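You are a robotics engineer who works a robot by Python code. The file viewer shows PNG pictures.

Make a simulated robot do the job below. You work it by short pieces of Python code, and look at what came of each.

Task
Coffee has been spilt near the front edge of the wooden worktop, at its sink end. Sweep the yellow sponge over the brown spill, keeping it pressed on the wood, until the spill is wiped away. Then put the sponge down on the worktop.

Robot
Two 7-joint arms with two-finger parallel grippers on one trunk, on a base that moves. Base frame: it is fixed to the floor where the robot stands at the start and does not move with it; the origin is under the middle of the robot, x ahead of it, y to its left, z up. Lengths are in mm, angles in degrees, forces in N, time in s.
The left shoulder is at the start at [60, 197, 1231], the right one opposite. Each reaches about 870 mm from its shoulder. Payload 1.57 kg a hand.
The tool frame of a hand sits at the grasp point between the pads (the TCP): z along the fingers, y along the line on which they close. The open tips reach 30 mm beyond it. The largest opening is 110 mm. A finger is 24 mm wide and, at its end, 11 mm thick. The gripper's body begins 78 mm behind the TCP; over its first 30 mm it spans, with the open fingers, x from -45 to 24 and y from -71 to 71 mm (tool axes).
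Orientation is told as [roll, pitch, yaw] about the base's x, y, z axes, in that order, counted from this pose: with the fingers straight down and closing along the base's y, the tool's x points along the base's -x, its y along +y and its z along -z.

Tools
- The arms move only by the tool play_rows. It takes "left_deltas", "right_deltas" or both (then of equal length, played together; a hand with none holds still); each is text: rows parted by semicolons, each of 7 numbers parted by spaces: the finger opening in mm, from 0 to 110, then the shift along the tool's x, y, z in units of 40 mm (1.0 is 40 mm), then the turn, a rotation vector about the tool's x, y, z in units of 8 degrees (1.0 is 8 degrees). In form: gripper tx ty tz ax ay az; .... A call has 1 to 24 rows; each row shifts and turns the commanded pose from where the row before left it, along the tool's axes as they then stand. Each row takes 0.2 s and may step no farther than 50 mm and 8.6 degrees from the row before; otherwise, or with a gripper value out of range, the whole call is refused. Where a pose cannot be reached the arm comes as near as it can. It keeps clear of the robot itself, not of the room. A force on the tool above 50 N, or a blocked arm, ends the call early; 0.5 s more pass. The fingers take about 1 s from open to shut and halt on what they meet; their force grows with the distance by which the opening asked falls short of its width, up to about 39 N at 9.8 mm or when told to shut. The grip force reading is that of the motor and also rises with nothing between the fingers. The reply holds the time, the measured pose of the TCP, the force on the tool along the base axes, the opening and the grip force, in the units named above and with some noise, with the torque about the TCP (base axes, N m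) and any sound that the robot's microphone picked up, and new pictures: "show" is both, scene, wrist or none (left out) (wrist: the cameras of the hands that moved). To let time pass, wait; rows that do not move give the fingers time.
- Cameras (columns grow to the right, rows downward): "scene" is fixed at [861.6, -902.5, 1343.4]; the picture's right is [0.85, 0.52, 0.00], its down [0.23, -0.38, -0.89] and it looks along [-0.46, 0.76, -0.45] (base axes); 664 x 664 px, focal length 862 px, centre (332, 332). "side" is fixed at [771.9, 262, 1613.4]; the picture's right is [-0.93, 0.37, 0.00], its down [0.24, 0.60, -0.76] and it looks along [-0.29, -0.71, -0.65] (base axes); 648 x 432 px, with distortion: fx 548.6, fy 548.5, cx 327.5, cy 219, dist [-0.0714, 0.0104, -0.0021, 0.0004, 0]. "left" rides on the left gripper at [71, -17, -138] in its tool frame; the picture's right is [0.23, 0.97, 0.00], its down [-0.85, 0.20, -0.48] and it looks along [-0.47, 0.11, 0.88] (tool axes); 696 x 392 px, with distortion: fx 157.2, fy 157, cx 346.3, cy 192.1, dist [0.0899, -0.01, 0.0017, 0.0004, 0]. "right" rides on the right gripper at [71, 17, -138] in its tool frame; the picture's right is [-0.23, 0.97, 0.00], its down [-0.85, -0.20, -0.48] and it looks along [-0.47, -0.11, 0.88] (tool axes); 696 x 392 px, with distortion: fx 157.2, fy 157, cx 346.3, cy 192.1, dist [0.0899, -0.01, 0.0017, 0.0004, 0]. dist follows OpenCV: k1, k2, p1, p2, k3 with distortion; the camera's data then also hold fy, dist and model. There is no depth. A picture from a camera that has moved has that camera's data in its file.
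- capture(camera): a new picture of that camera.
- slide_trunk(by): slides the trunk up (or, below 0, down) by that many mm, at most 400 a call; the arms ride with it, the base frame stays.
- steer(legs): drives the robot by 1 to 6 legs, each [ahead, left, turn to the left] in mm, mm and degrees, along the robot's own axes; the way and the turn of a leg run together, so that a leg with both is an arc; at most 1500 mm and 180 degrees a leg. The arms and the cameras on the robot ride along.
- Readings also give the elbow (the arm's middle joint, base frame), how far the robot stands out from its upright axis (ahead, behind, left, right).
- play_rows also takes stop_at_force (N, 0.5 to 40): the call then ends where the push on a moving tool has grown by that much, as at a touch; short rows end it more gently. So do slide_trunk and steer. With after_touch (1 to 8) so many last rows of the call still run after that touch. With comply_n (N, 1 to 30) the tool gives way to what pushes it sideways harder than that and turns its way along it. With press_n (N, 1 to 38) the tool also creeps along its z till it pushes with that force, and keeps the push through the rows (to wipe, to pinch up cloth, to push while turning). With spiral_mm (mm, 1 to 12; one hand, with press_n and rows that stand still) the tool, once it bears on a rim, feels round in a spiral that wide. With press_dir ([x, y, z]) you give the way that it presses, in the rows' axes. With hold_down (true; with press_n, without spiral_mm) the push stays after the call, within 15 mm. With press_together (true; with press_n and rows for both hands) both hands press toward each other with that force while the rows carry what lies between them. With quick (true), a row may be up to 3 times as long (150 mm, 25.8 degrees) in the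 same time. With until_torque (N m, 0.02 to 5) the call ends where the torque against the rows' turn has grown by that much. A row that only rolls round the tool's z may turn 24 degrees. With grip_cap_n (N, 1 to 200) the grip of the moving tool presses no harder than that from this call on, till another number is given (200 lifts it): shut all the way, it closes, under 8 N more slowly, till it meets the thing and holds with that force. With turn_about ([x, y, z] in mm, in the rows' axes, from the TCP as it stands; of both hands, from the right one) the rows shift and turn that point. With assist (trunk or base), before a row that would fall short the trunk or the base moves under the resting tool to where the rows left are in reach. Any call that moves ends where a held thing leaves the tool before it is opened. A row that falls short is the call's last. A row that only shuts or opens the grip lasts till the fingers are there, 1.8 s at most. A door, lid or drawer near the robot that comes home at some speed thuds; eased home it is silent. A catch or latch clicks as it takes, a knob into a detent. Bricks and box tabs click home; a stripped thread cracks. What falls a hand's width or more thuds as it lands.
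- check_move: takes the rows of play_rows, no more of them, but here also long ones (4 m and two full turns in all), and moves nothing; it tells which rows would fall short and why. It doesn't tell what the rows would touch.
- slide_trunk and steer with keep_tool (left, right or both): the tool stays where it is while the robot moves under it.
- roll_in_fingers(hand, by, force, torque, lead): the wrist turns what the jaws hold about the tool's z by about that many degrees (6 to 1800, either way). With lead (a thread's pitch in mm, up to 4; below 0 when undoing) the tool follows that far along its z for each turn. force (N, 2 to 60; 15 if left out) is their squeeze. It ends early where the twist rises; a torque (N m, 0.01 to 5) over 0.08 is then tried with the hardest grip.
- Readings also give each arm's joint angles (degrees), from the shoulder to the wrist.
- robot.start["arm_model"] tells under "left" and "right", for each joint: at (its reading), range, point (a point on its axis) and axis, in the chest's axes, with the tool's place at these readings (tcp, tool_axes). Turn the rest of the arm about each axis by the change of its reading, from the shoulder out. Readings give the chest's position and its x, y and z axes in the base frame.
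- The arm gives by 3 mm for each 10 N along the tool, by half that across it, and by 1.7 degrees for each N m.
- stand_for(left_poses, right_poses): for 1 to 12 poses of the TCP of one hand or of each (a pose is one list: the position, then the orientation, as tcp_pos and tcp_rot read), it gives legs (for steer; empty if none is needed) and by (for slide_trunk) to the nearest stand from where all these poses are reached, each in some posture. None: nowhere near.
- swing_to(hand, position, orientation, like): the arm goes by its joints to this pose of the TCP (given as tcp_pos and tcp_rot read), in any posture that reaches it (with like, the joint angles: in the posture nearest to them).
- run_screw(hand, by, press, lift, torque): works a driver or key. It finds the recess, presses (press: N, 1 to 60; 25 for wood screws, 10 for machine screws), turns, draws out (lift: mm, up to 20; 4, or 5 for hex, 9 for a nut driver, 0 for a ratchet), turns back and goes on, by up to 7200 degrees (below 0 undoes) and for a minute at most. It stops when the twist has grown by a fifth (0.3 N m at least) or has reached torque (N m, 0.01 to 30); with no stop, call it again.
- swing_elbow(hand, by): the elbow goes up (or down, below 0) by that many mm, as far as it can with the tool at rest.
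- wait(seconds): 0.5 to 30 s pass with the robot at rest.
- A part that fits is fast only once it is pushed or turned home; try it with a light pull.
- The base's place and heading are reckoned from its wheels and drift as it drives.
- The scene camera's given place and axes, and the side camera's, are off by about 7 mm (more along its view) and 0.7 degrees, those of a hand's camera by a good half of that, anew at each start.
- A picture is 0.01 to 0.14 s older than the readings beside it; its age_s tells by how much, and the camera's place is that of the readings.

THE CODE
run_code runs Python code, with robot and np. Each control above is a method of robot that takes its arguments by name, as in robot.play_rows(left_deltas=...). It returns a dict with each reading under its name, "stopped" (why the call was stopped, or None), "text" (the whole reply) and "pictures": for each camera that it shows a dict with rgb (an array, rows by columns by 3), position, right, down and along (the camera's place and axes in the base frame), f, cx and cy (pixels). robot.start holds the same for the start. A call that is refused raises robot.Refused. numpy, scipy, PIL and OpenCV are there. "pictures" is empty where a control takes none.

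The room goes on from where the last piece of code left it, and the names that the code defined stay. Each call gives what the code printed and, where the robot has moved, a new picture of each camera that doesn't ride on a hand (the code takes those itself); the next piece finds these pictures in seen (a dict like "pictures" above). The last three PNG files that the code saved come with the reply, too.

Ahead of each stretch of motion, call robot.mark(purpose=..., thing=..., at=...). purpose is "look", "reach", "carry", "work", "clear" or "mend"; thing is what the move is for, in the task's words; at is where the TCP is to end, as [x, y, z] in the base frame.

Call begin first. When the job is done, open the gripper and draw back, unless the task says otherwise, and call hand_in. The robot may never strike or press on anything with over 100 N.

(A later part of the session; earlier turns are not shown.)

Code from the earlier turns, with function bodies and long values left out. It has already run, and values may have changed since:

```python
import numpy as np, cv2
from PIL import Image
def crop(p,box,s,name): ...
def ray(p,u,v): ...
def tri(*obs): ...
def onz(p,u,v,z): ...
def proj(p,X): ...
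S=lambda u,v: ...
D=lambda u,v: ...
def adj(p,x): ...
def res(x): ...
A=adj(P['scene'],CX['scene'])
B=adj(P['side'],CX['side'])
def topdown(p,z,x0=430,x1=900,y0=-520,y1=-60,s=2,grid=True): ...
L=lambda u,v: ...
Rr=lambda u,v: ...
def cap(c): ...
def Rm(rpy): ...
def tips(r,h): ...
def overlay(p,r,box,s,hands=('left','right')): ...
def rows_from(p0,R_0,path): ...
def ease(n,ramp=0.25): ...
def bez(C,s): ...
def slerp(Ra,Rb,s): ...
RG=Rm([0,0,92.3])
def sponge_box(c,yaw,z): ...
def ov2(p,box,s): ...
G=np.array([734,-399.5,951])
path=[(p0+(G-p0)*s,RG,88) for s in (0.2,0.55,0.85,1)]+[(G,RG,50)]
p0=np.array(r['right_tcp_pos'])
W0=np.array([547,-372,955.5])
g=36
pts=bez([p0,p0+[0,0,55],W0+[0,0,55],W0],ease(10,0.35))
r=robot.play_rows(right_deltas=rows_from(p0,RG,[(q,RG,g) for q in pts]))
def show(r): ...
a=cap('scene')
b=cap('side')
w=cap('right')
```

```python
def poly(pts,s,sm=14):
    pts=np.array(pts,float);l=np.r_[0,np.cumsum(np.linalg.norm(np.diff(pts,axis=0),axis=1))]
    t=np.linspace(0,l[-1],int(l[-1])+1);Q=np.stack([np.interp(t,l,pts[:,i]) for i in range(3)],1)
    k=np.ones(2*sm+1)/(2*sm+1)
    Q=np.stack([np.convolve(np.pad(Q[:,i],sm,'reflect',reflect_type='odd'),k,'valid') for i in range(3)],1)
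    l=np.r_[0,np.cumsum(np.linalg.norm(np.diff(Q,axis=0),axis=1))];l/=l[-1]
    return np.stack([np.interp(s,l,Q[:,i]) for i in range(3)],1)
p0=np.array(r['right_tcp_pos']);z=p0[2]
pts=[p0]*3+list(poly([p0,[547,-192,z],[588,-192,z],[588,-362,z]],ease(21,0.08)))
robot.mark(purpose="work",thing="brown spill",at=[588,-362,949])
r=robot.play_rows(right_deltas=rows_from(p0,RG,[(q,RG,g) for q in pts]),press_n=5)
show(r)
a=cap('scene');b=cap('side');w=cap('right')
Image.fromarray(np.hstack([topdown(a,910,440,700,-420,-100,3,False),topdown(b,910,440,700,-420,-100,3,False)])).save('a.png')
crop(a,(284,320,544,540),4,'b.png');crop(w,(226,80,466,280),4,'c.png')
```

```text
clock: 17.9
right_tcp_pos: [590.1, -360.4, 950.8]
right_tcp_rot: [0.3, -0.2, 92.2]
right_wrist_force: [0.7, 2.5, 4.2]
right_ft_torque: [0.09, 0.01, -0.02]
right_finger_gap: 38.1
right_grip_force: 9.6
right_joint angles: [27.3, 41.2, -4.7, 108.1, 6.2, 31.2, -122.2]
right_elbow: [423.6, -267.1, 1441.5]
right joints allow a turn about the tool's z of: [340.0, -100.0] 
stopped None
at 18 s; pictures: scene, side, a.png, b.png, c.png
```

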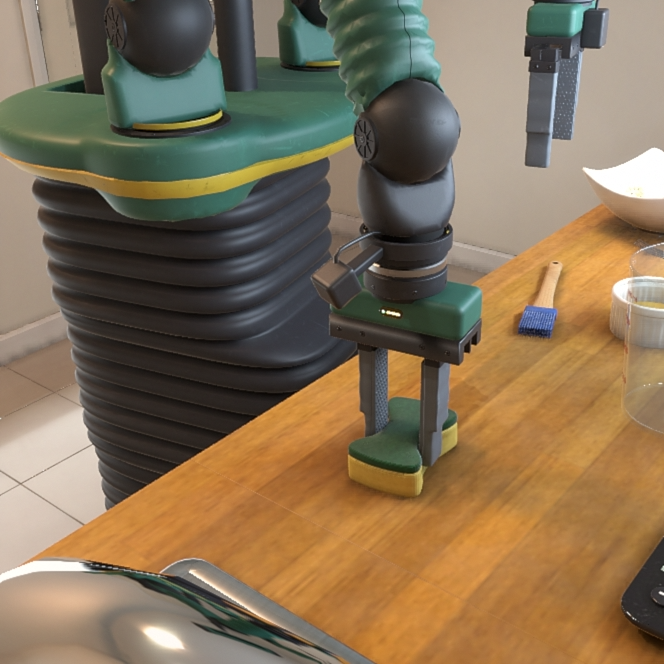

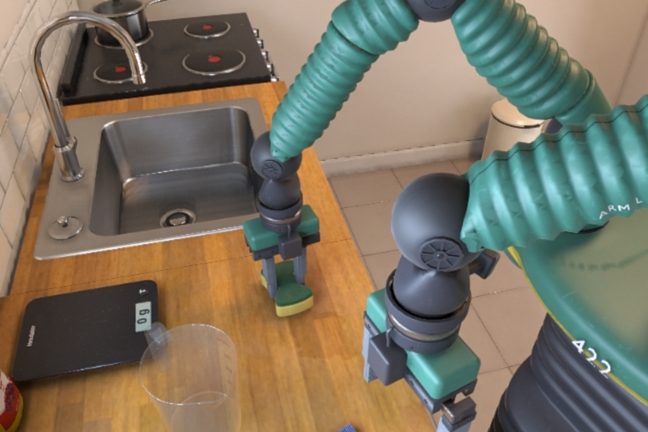

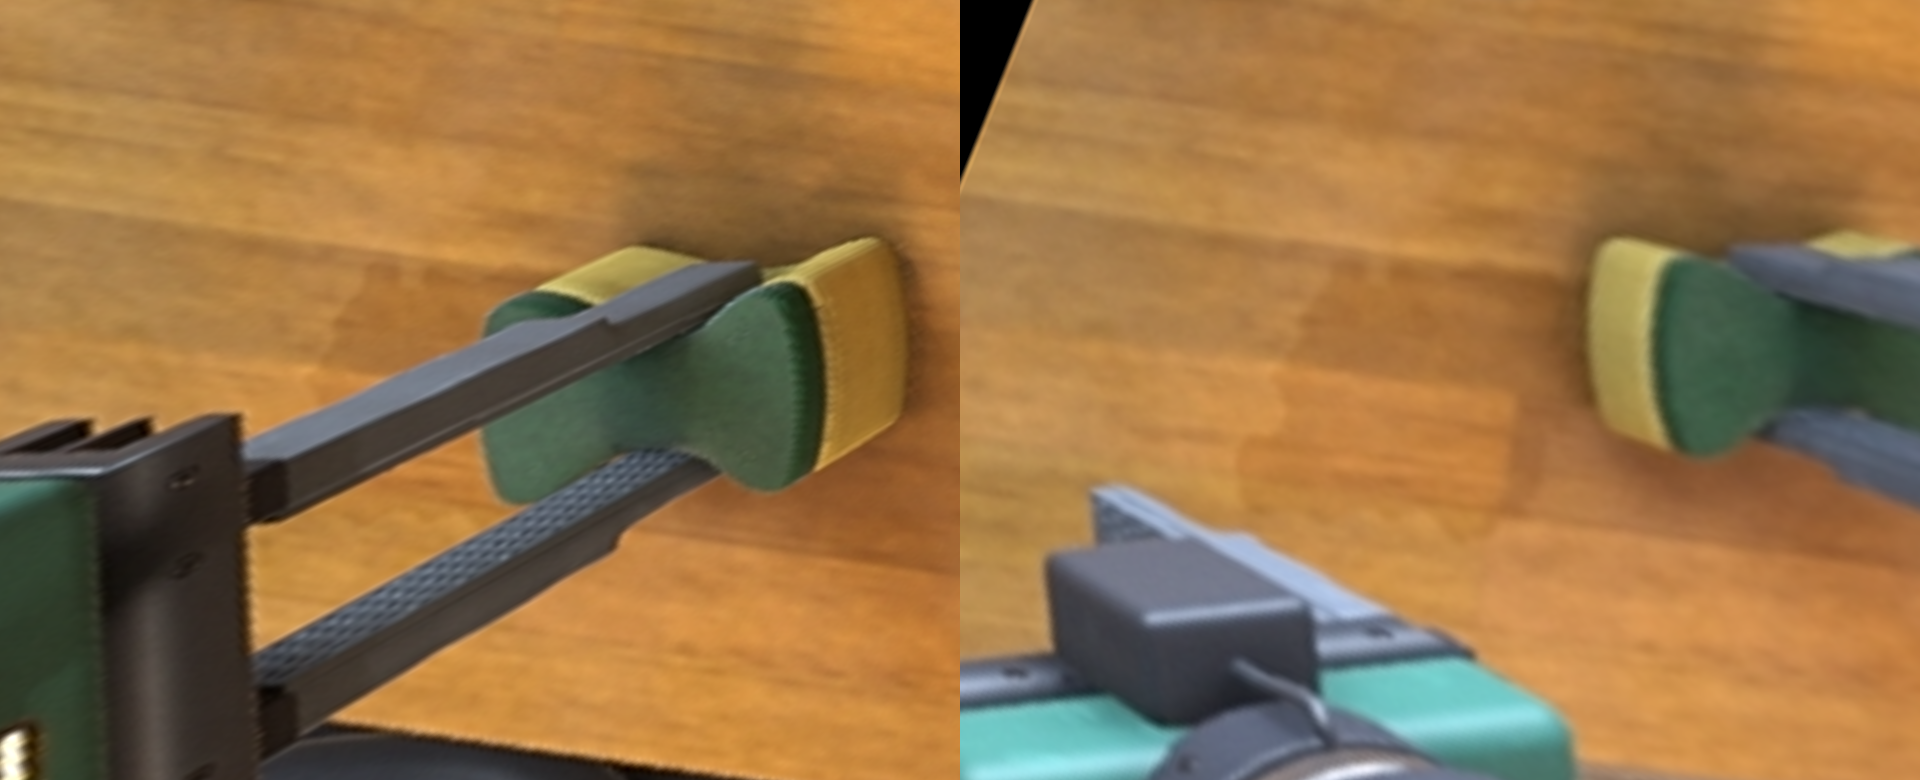

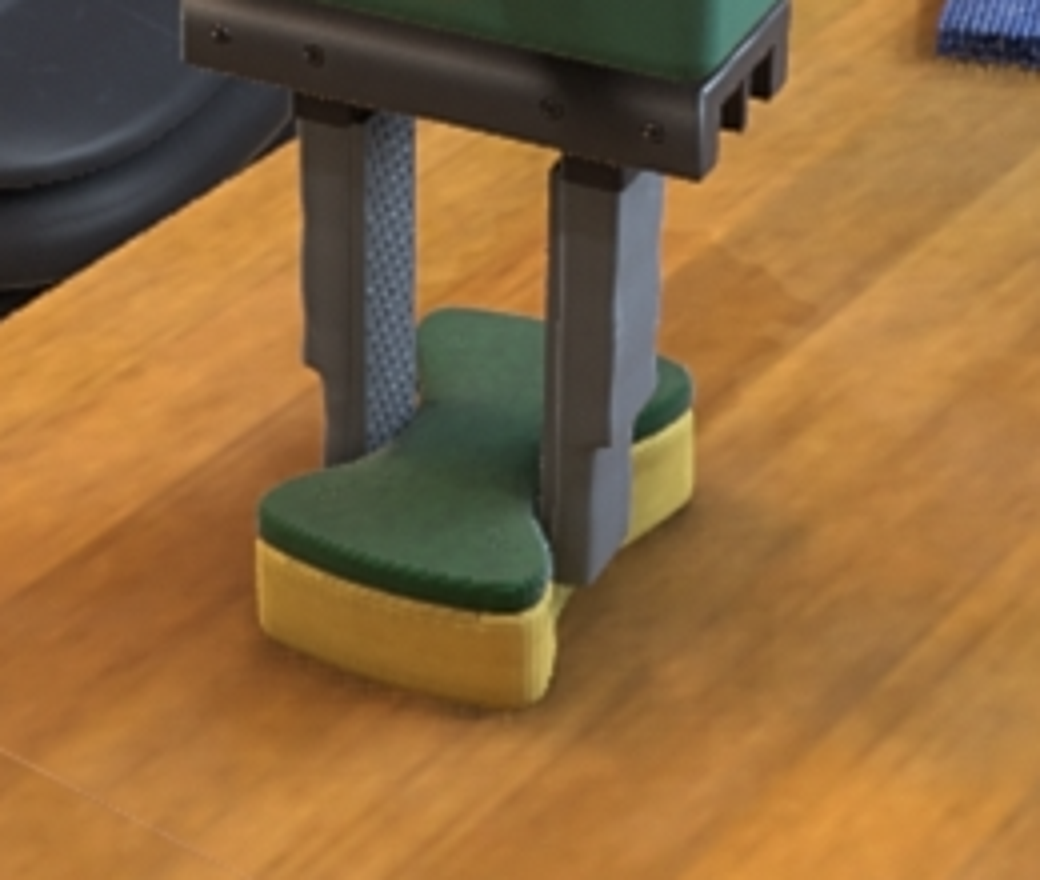

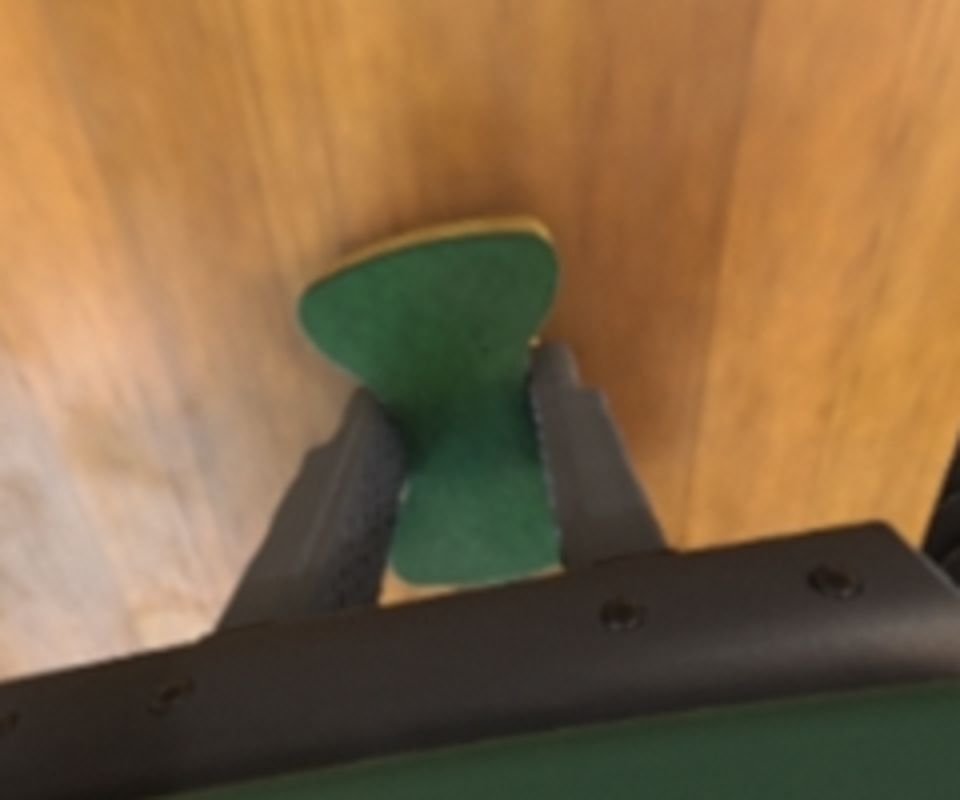

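```python
def avg(c,n=4):
    ps=[cap(c) for _ in range(n)];q=dict(ps[0]);q['rgb']=np.mean([p['rgb'].astype(np.float32) for p in ps],0).astype(np.float32);return q
def td(p): 
    q=dict(p);q['rgb']=p['rgb'].astype(np.float32);return topdown(q,910,440,700,-440,-100,2,False)
def chroma(p):
    t=cv2.GaussianBlur(td(p),(0,0),1.5)+1
    return np.log(np.maximum(t[...,1],1)/np.maximum(t[...,0],1)),np.log(np.maximum(t[...,2],1)/np.maximum(t[...,0],1))
def vis(x,lo,hi): return np.clip((x-lo)/(hi-lo)*255,0,255).astype(np.uint8)
a1=avg('scene');b1=avg('side')
def rep(a_,b_,name):
    o=[]
    for p,p0_ in ((a_,A),(b_,B)):
        c=chroma(p);c0=chroma(p0_)
        o.append(np.hstack([vis(c[1],-1.5,-0.8),vis(c[1]-c0[1],-0.25,0.25)]))
    Image.fromarray(np.vstack(o)).save(name)
rep(a1,b1,'a.png')
```

```text
at 18 s; pictures: a.png
```

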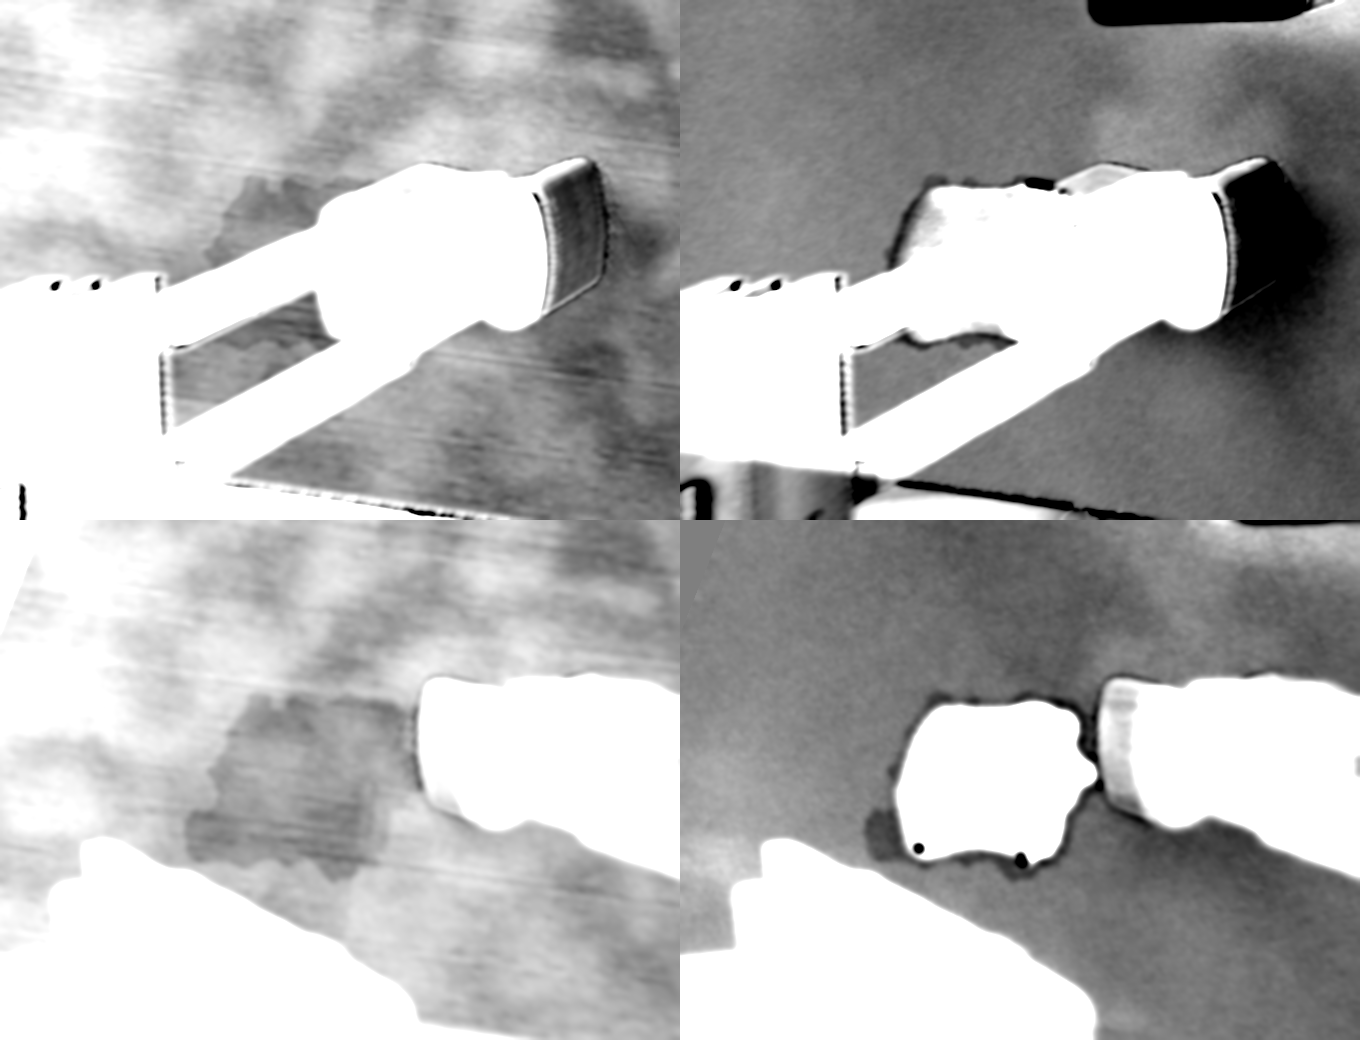

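```python
p0=np.array(r['right_tcp_pos']);z=p0[2]
pts=list(poly([p0,[590,-180,z],[543,-180,z],[543,-365,z]],ease(24,0.08)))
robot.mark(purpose="work",thing="brown spill",at=[543,-365,950])
r=robot.play_rows(right_deltas=rows_from(p0,RG,[(q,RG,g) for q in pts]),press_n=6.5)
show(r)
a2=avg('scene');b2=avg('side');rep(a2,b2,'a.png')
a=cap('scene');b=cap('side')
Image.fromarray(np.hstack([topdown(a,910,440,700,-420,-100,3,False),topdown(b,910,440,700,-420,-100,3,False)])).save('b.png')
crop(a,(264,320,524,540),4,'c.png')
```

```text
clock: 23.1
right_tcp_pos: [542.1, -362.9, 947.7]
right_tcp_rot: [0.2, -0.2, 92.3]
right_wrist_force: [-0.9, 5.4, 7.9]
right_ft_torque: [0.11, -0.03, -0.01]
right_finger_gap: 38.2
right_grip_force: 10.1
right_joint angles: [34.5, 37.3, -0.3, 117.5, 0.8, 25.4, -121.5]
right_elbow: [396.7, -285.3, 1455.8]
right joints allow a turn about the tool's z of: [350.0, -110.0] 
stopped None
at 23 s; pictures: scene, side, a.png, b.png, c.png
```

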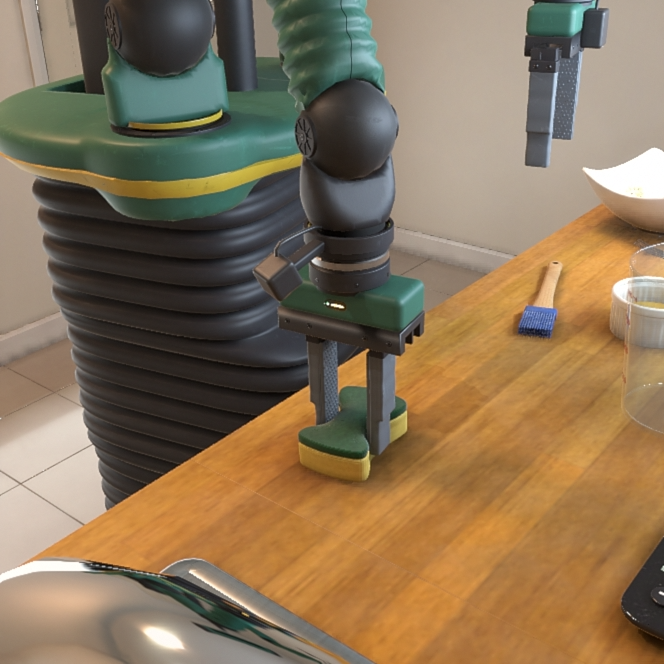

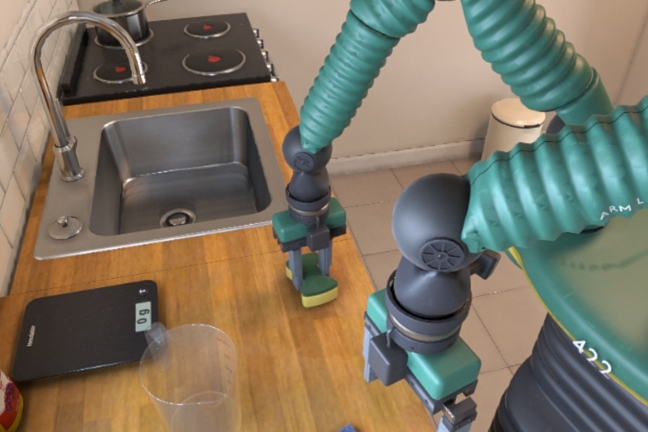

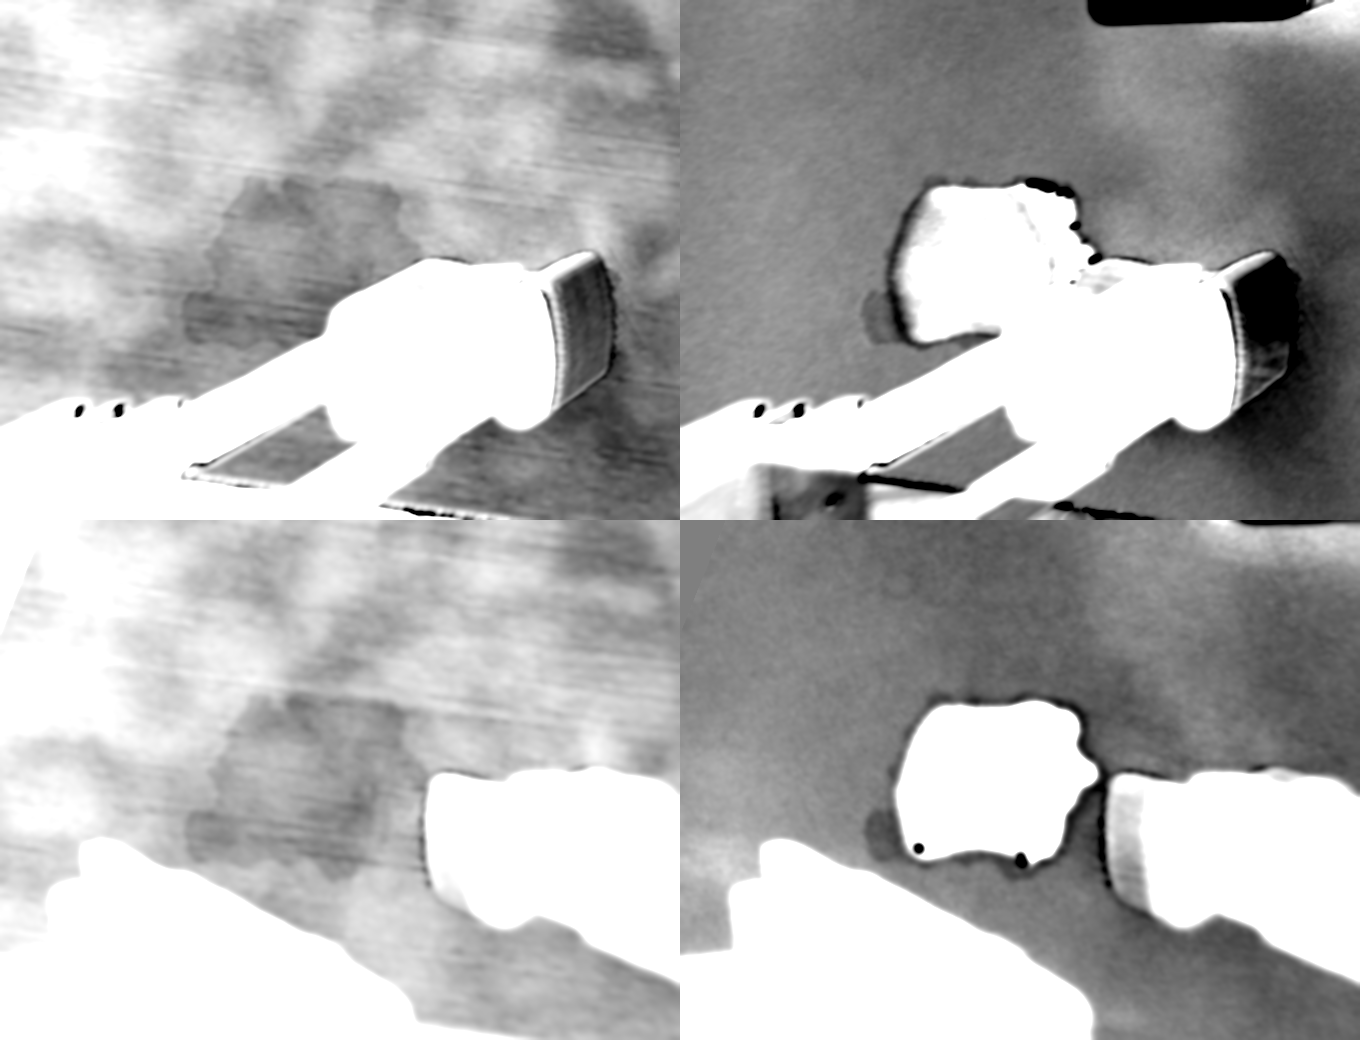

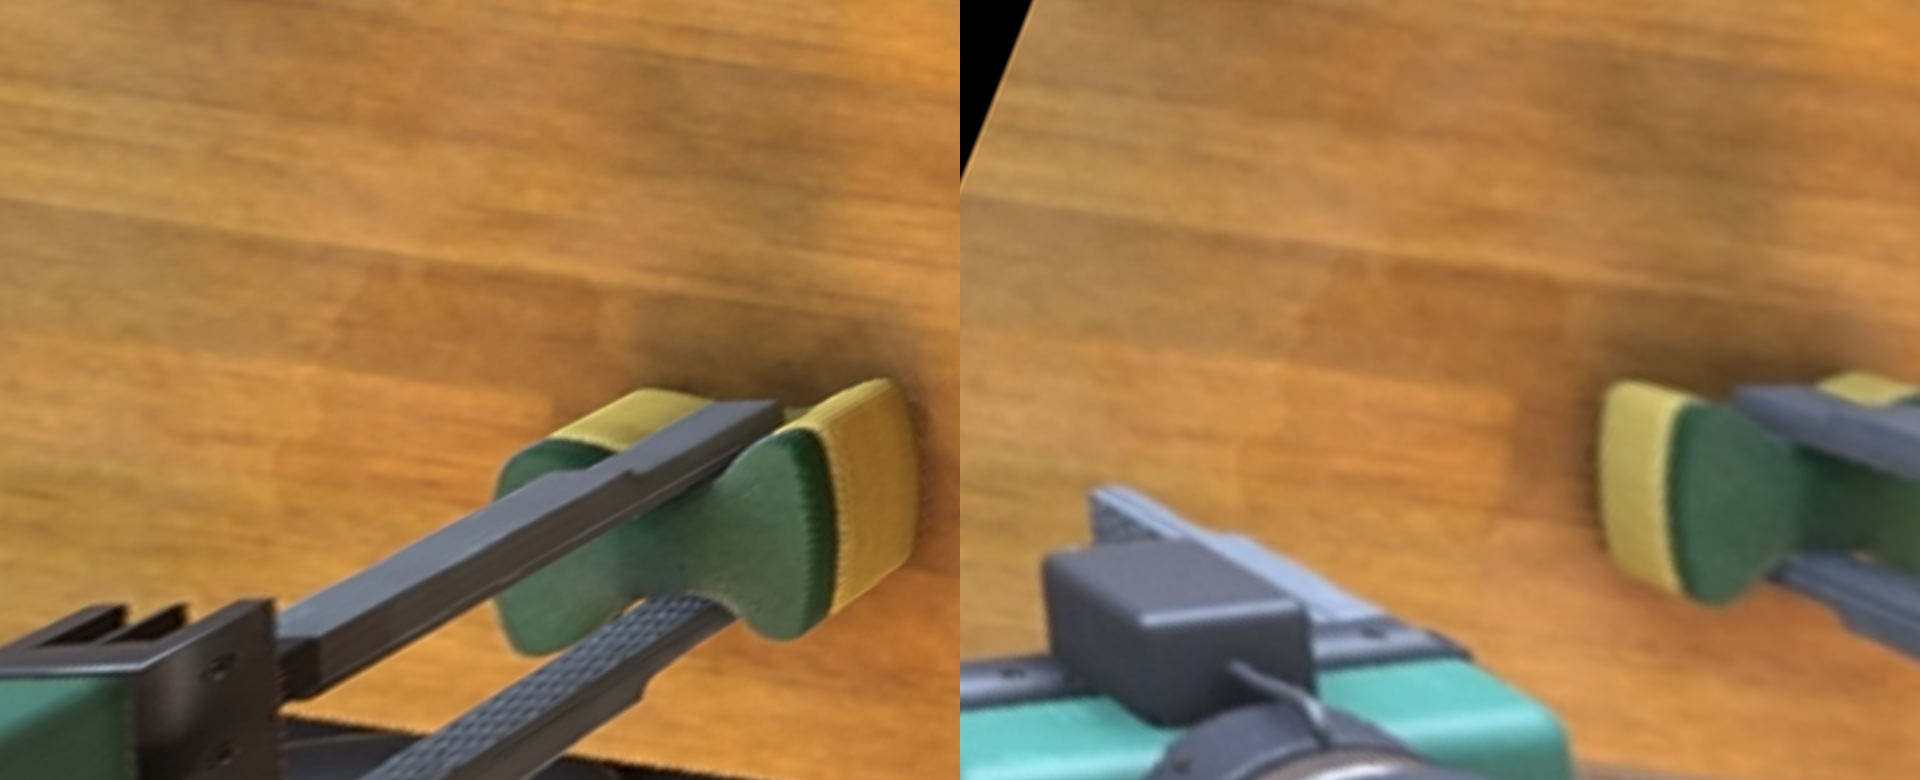

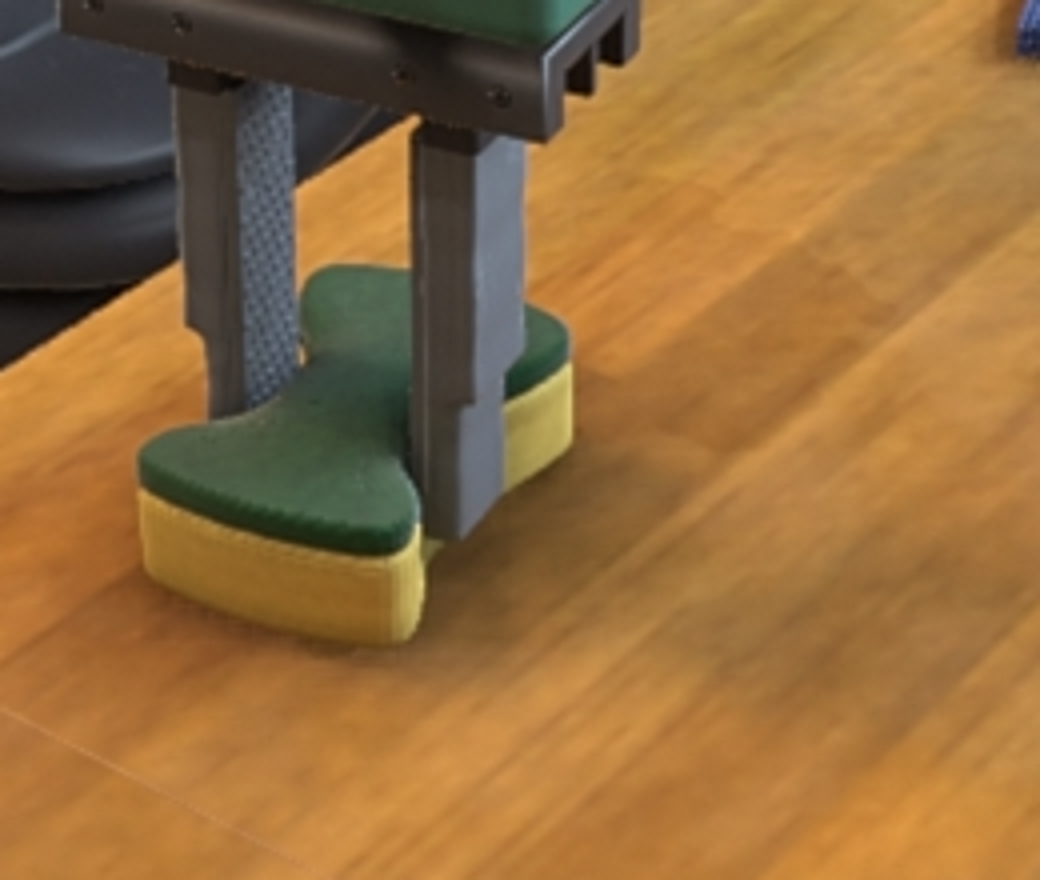

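```python
c1=chroma(b1)[1];c2=chroma(b2)[1];c0=chroma(B)[1]
d=cv2.GaussianBlur(c2-c1,(0,0),2)
Image.fromarray(vis(d,-0.08,0.08)).resize((1360,1040)).save('a.png')
def reg(c,x0,x1,y0,y1): return float(c[int((700-x1)*2):int((700-x0)*2),int((-100-y1)*2):int((-100-y0)*2)].mean())
for nm,c in (('1',c1),('2',c2)): print(nm,reg(c-c0,533,550,-202,-195)-reg(c-c0,533,550,-188,-180))
for x in range(530,615,10): print(x,round(reg(c2-c1,x,x+10,-265,-228),4))
```

```text
1 -0.13326917216181755
2 -0.1073128990828991
530 0.0189
540 0.0179
550 0.0199
560 0.0206
570 0.0189
580 0.0176
590 0.0114
600 -0.0018
610 -0.0162
at 23 s; pictures: a.png
```

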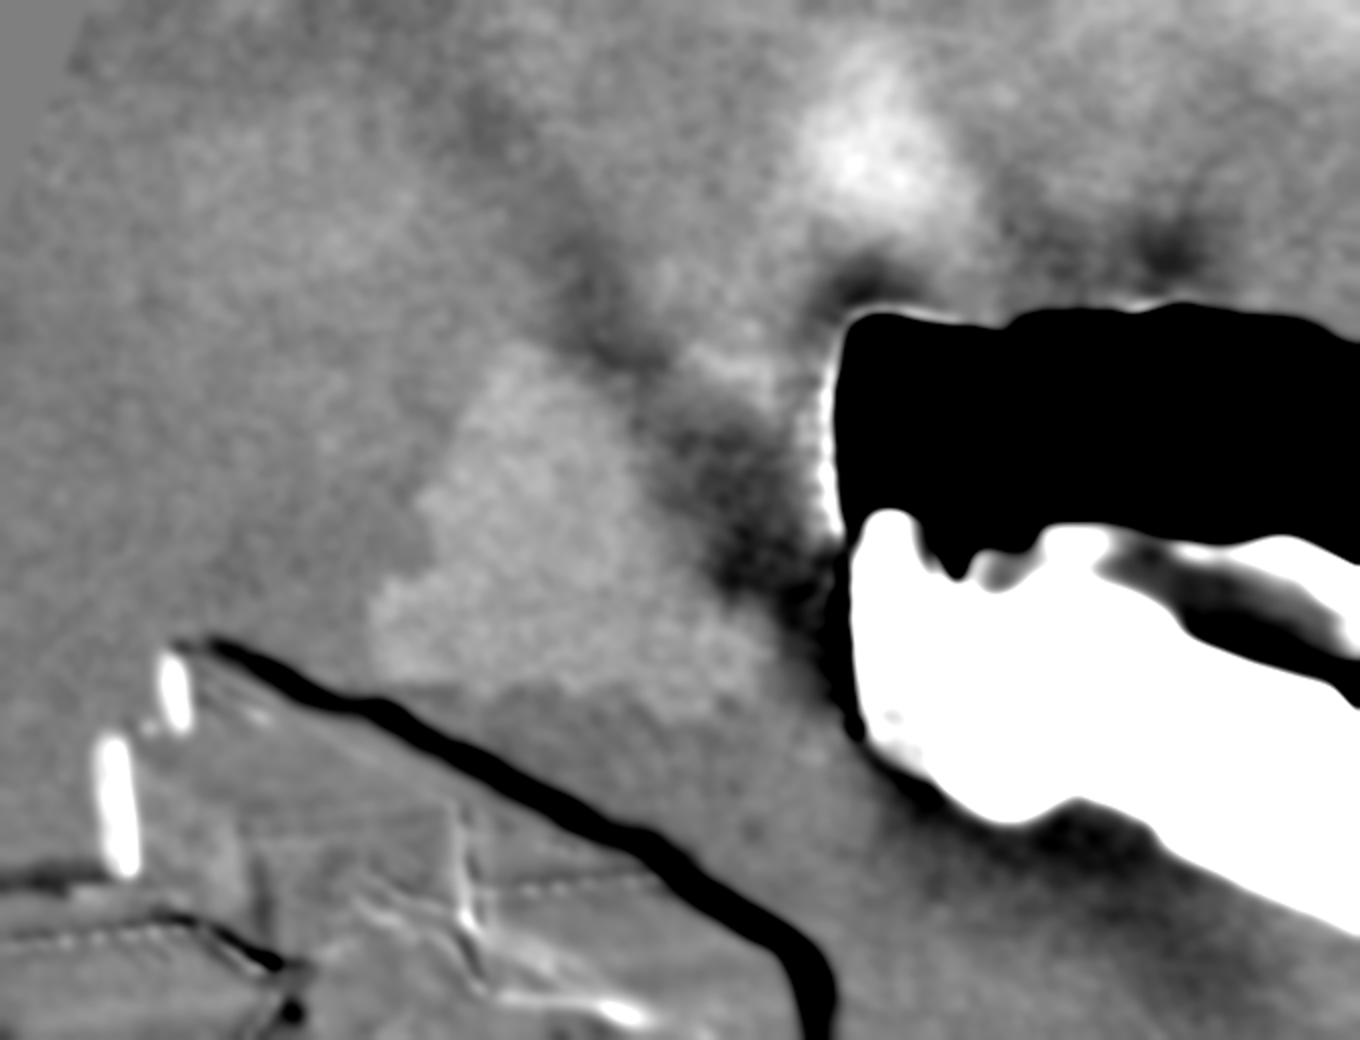

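```python
p0=np.array(r['right_tcp_pos']);H=np.array([729,-399,952.5])
robot.mark(purpose="carry",thing="yellow sponge",at=H.tolist())
pts=bez([p0,p0+[0,0,58],H+[0,0,55],H],ease(11,0.4))
r=robot.play_rows(right_deltas=rows_from(p0,RG,[(q,RG,g) for q in pts]))
show(r)
a3=avg('scene');b3=avg('side');rep(a3,b3,'a.png')
c3=chroma(b3)[1];print(reg(c3-c0,533,550,-202,-195)-reg(c3-c0,533,550,-188,-180))
a=cap('scene');crop(a,(304,320,664,620),3,'b.png')
```

```text
clock: 25.8
right_tcp_pos: [728.5, -401.9, 952.1]
right_tcp_rot: [0.3, 0.1, 92.3]
right_wrist_force: [-1.4, 0.4, 3.9]
right_ft_torque: [0.0, 0.06, -0.01]
right_finger_gap: 38.2
right_grip_force: 9.4
right_joint angles: [29.1, 61.9, 0.4, 63.3, -0.7, 55.0, -114.5]
right_elbow: [475.5, -296.2, 1345.8]
right joints allow a turn about the tool's z of: [310.0, -80.0] 
stopped None
-0.1023971326649189
at 26 s; pictures: scene, side, a.png, b.png
```

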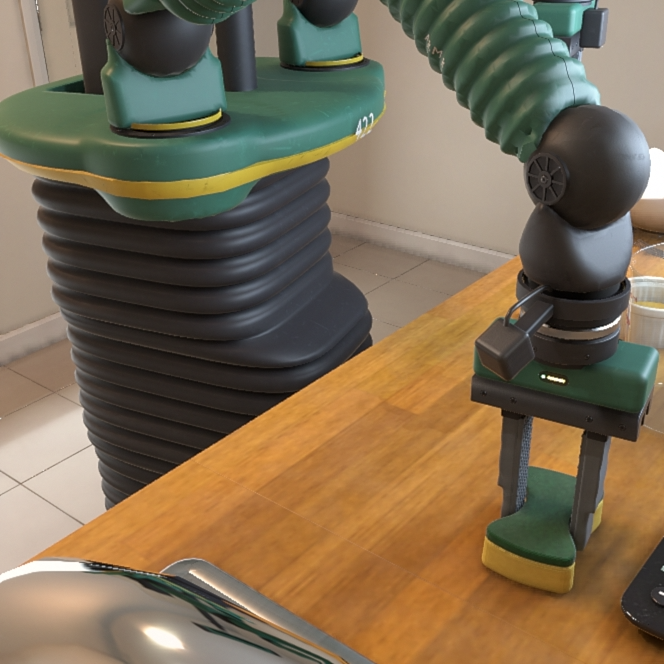

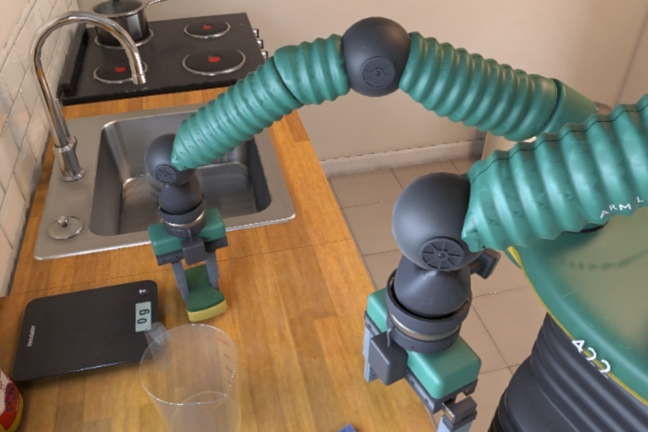

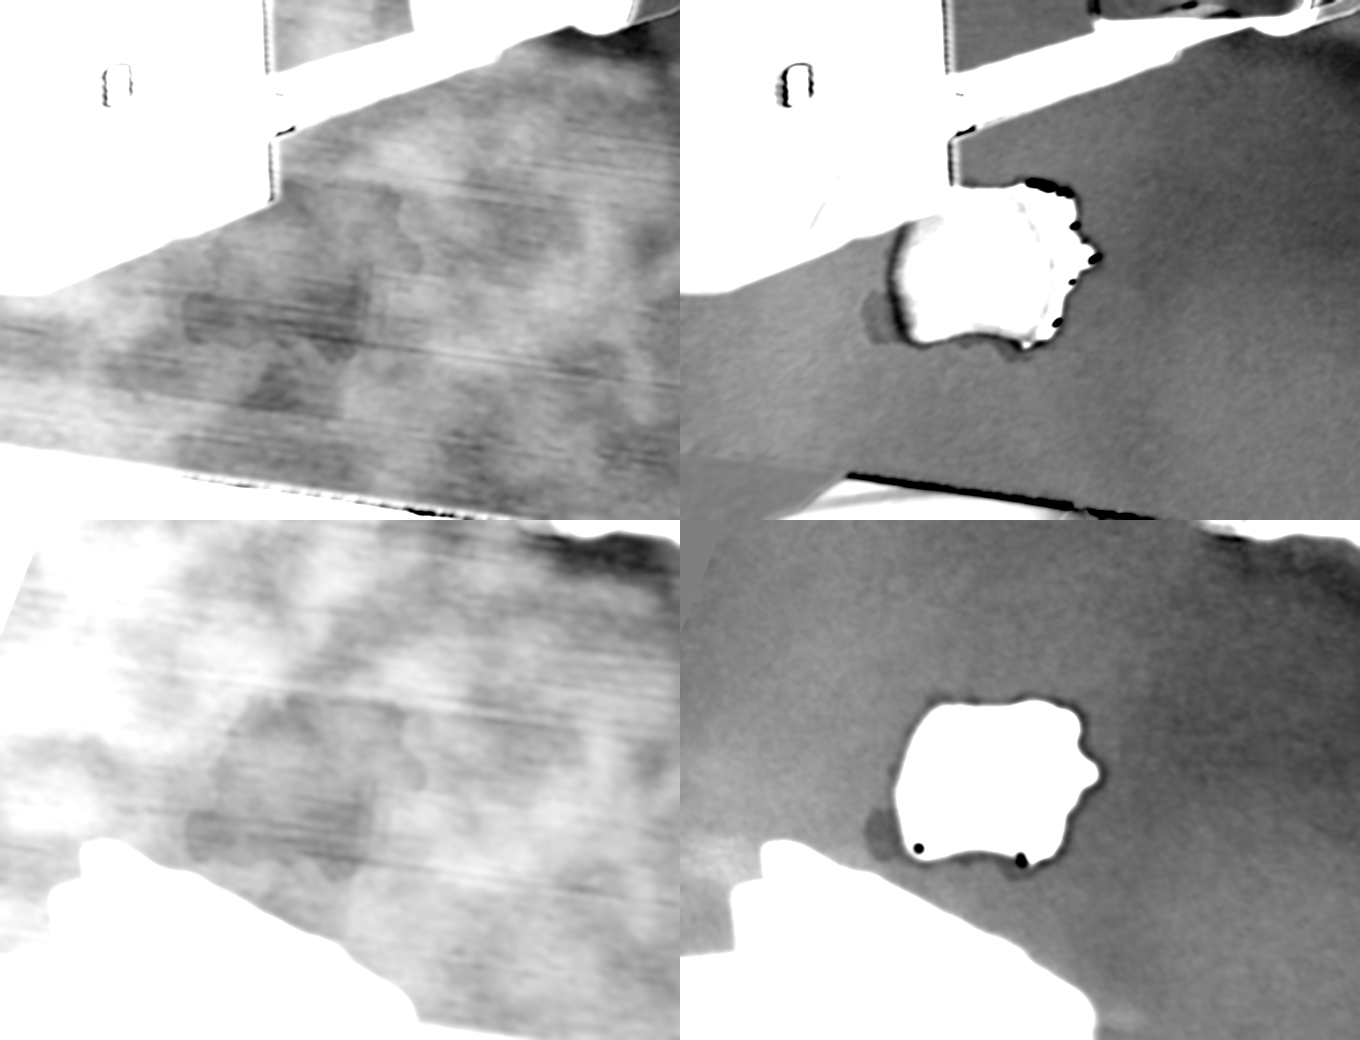

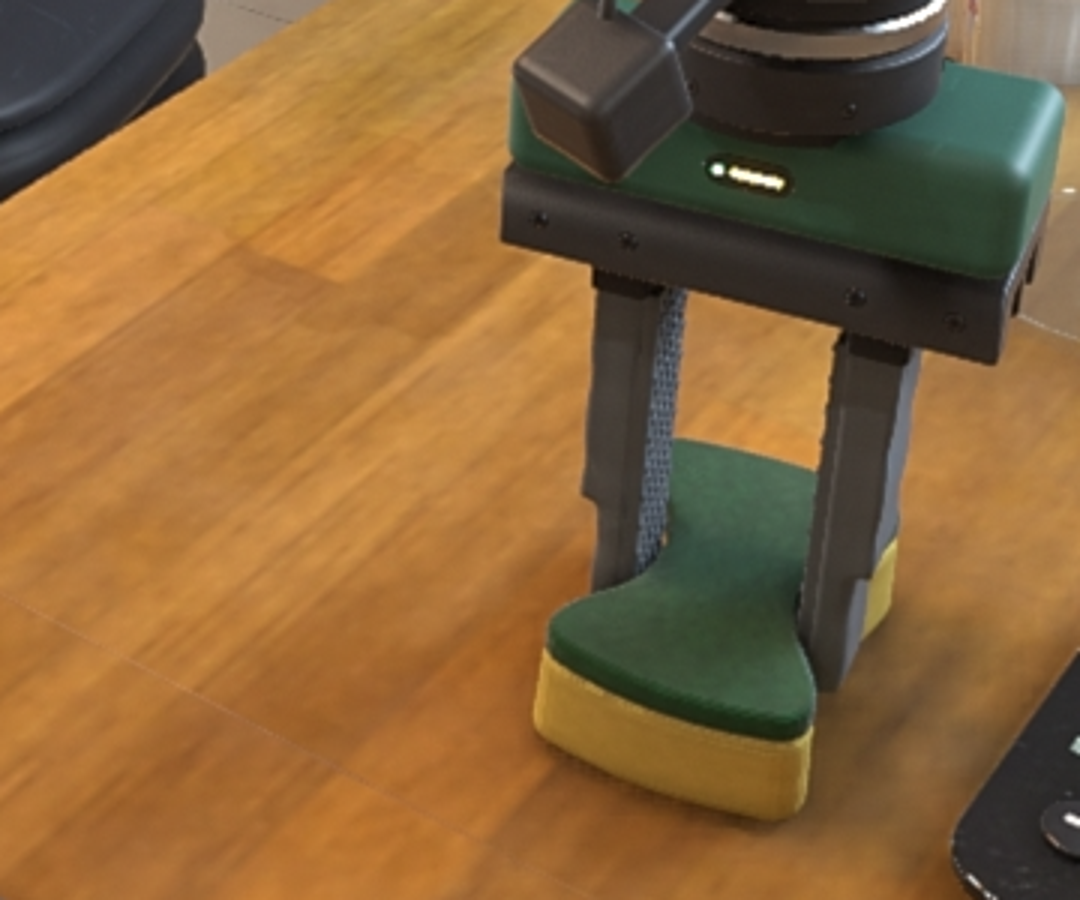

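```python
r=robot.wait(seconds=2.5);show(r)
b4=avg('side');c4=chroma(b4)[1]
print(reg(c4-c0,533,550,-202,-195)-reg(c4-c0,533,550,-188,-180))
print('change inside',reg(c4-c3,540,600,-280,-225),'outside',reg(c4-c3,540,600,-380,-330))
Image.fromarray(vis(cv2.GaussianBlur(c4-c3,(0,0),3),-0.04,0.04)).save('a.png')
```

```text
clock: 28.3
right_tcp_pos: [728.8, -401.8, 951.9]
right_tcp_rot: [0.3, 0.1, 92.3]
right_wrist_force: [-2.2, -0.5, 3.5]
right_mean force: [-1.57, 0.38, 3.44]
right_ft_torque: [0.06, 0.07, 0.0]
right_finger_gap: 38.2
right_grip_force: 9.2
right_joint angles: [29.1, 61.9, 0.4, 63.3, -0.7, 54.9, -114.5]
right_elbow: [475.5, -296.2, 1345.8] 
stopped None
-0.08381815440952778
change inside 0.012423948384821415 outside 8.792664448264986e-05
at 28 s; pictures: scene, side, a.png
```

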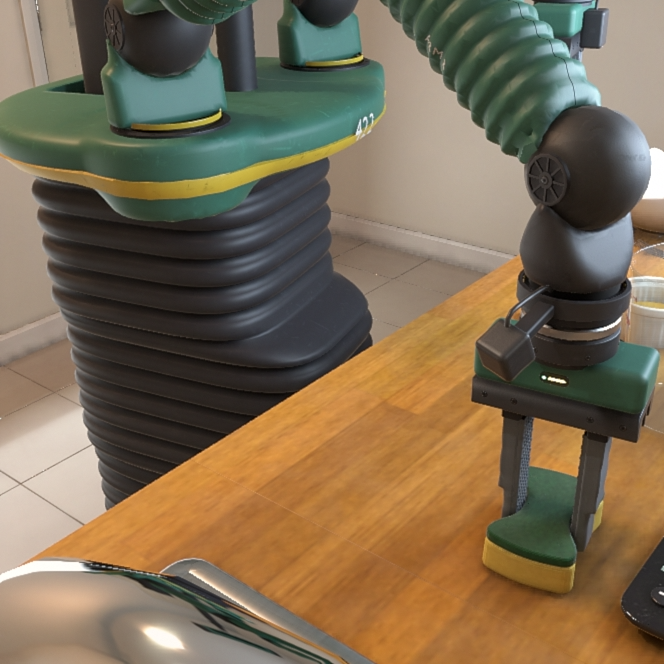

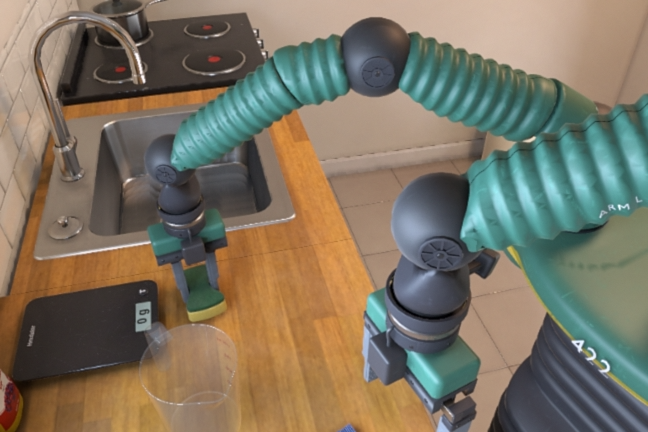

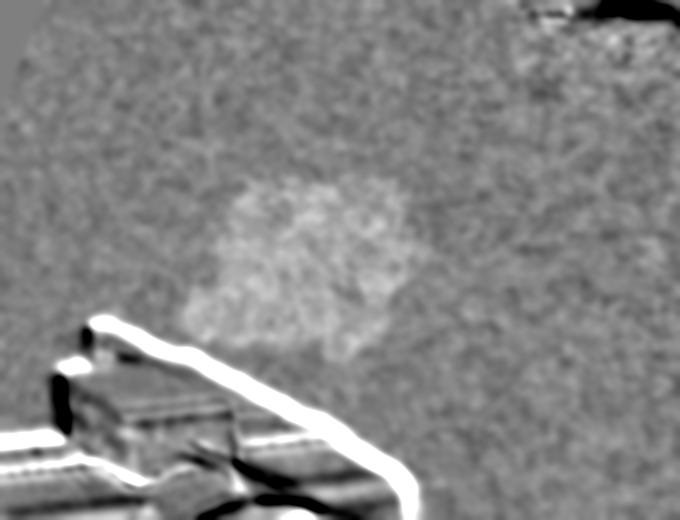

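```python
p0=np.array(r['right_tcp_pos']);E=np.array([630,-402,1110])
robot.mark(purpose="clear",thing="yellow sponge",at=E.tolist())
pts=bez([p0,p0+[0,0,80],p0+[0,0,130],E],ease(9,0.35))
r=robot.play_rows(right_deltas=rows_from(p0,RG,[(p0,RG,88)]+[(q,RG,88) for q in pts]))
show(r)
a=cap('scene');b=cap('side')
crop(a,(304,220,664,664),2,'a.png');crop(b,(0,230,400,432),3,'b.png')
```

```text
clock: 31.3
right_tcp_pos: [629.9, -403.2, 1109.3]
right_tcp_rot: [0.1, 0.2, 92.1]
right_wrist_force: [-0.7, -0.3, -0.3]
right_ft_torque: [-0.02, 0.0, -0.01]
right_finger_gap: 87.9
right_grip_force: 0.0
right_joint angles: [32.8, 30.6, -0.9, 90.0, 0.3, 59.2, -119.7]
right_elbow: [374.9, -268.3, 1481.7]
right joints allow a turn about the tool's z of: [330.0, -90.0] 
stopped None
at 31 s; pictures: scene, side, a.png, b.png
```

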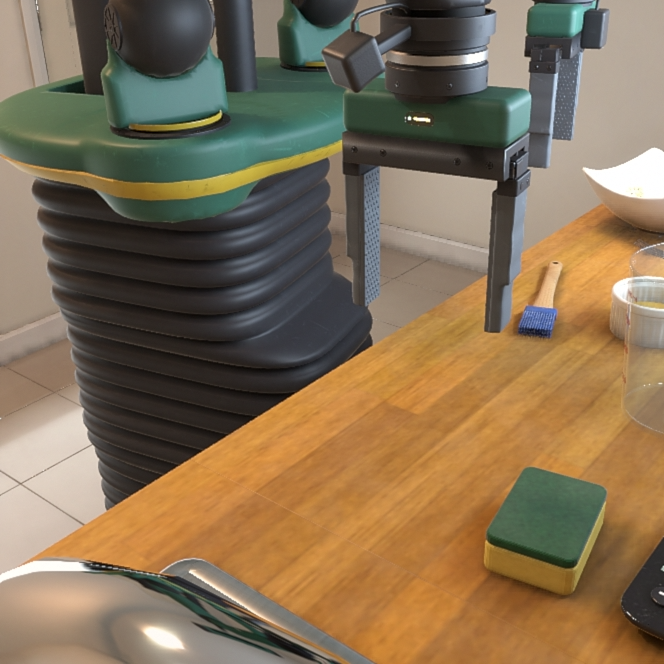

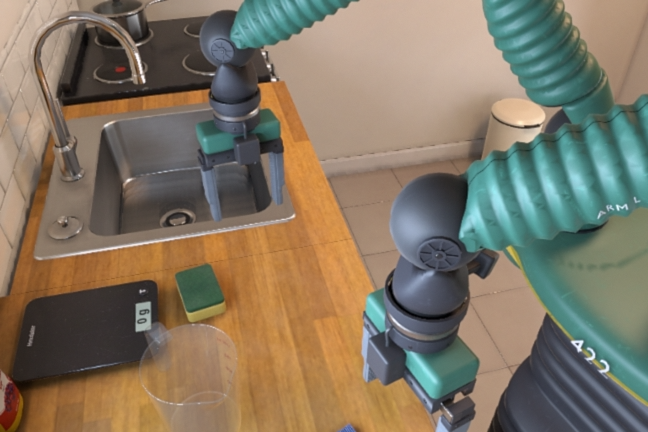

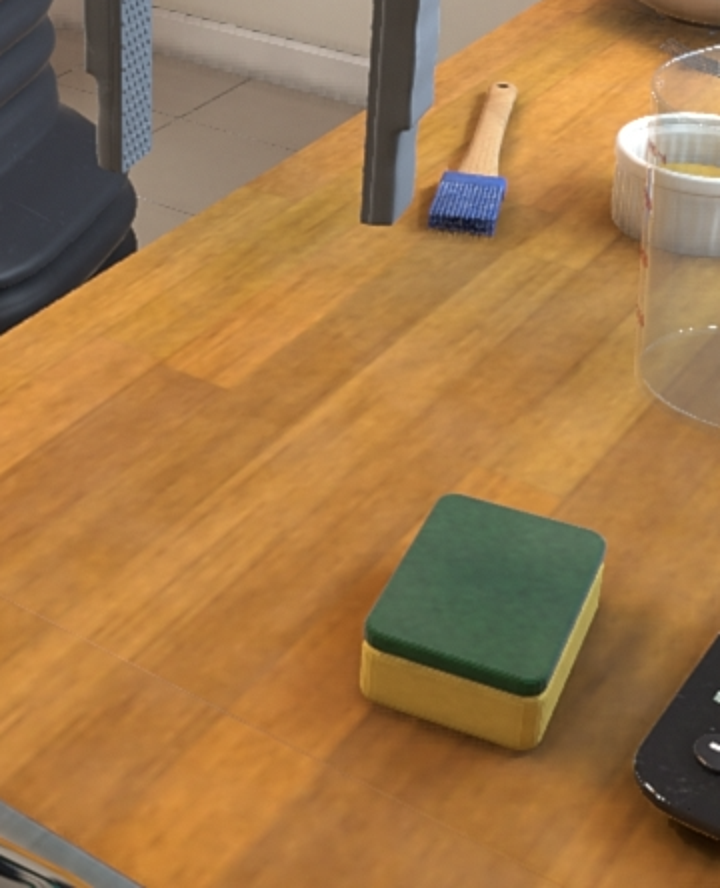

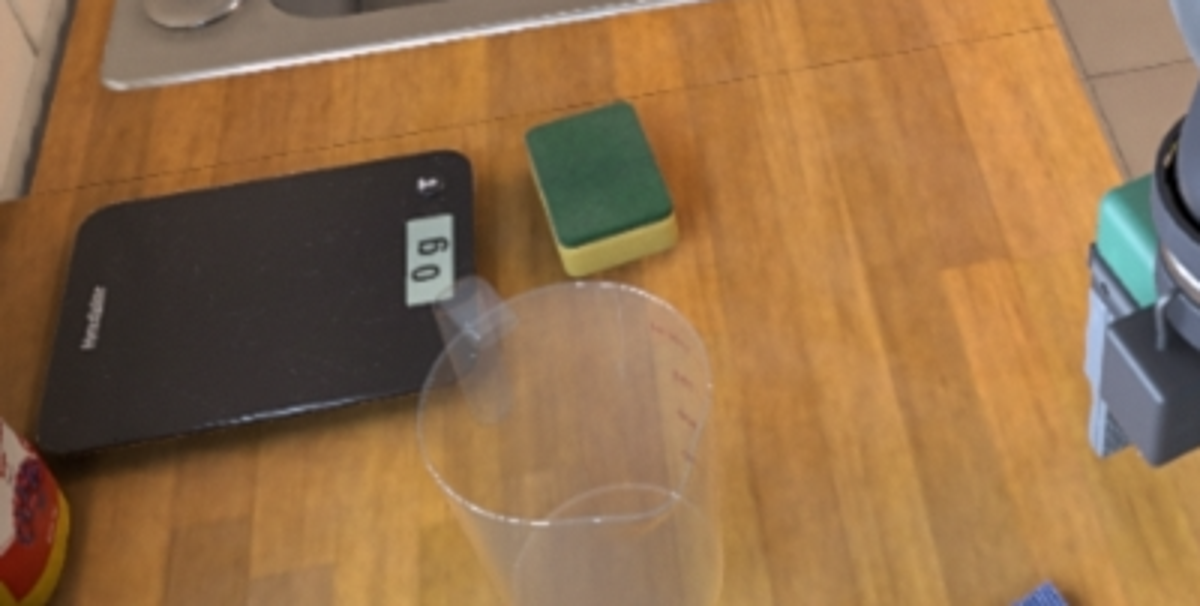

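Request:
hand_in()

```text
Handed in.
```

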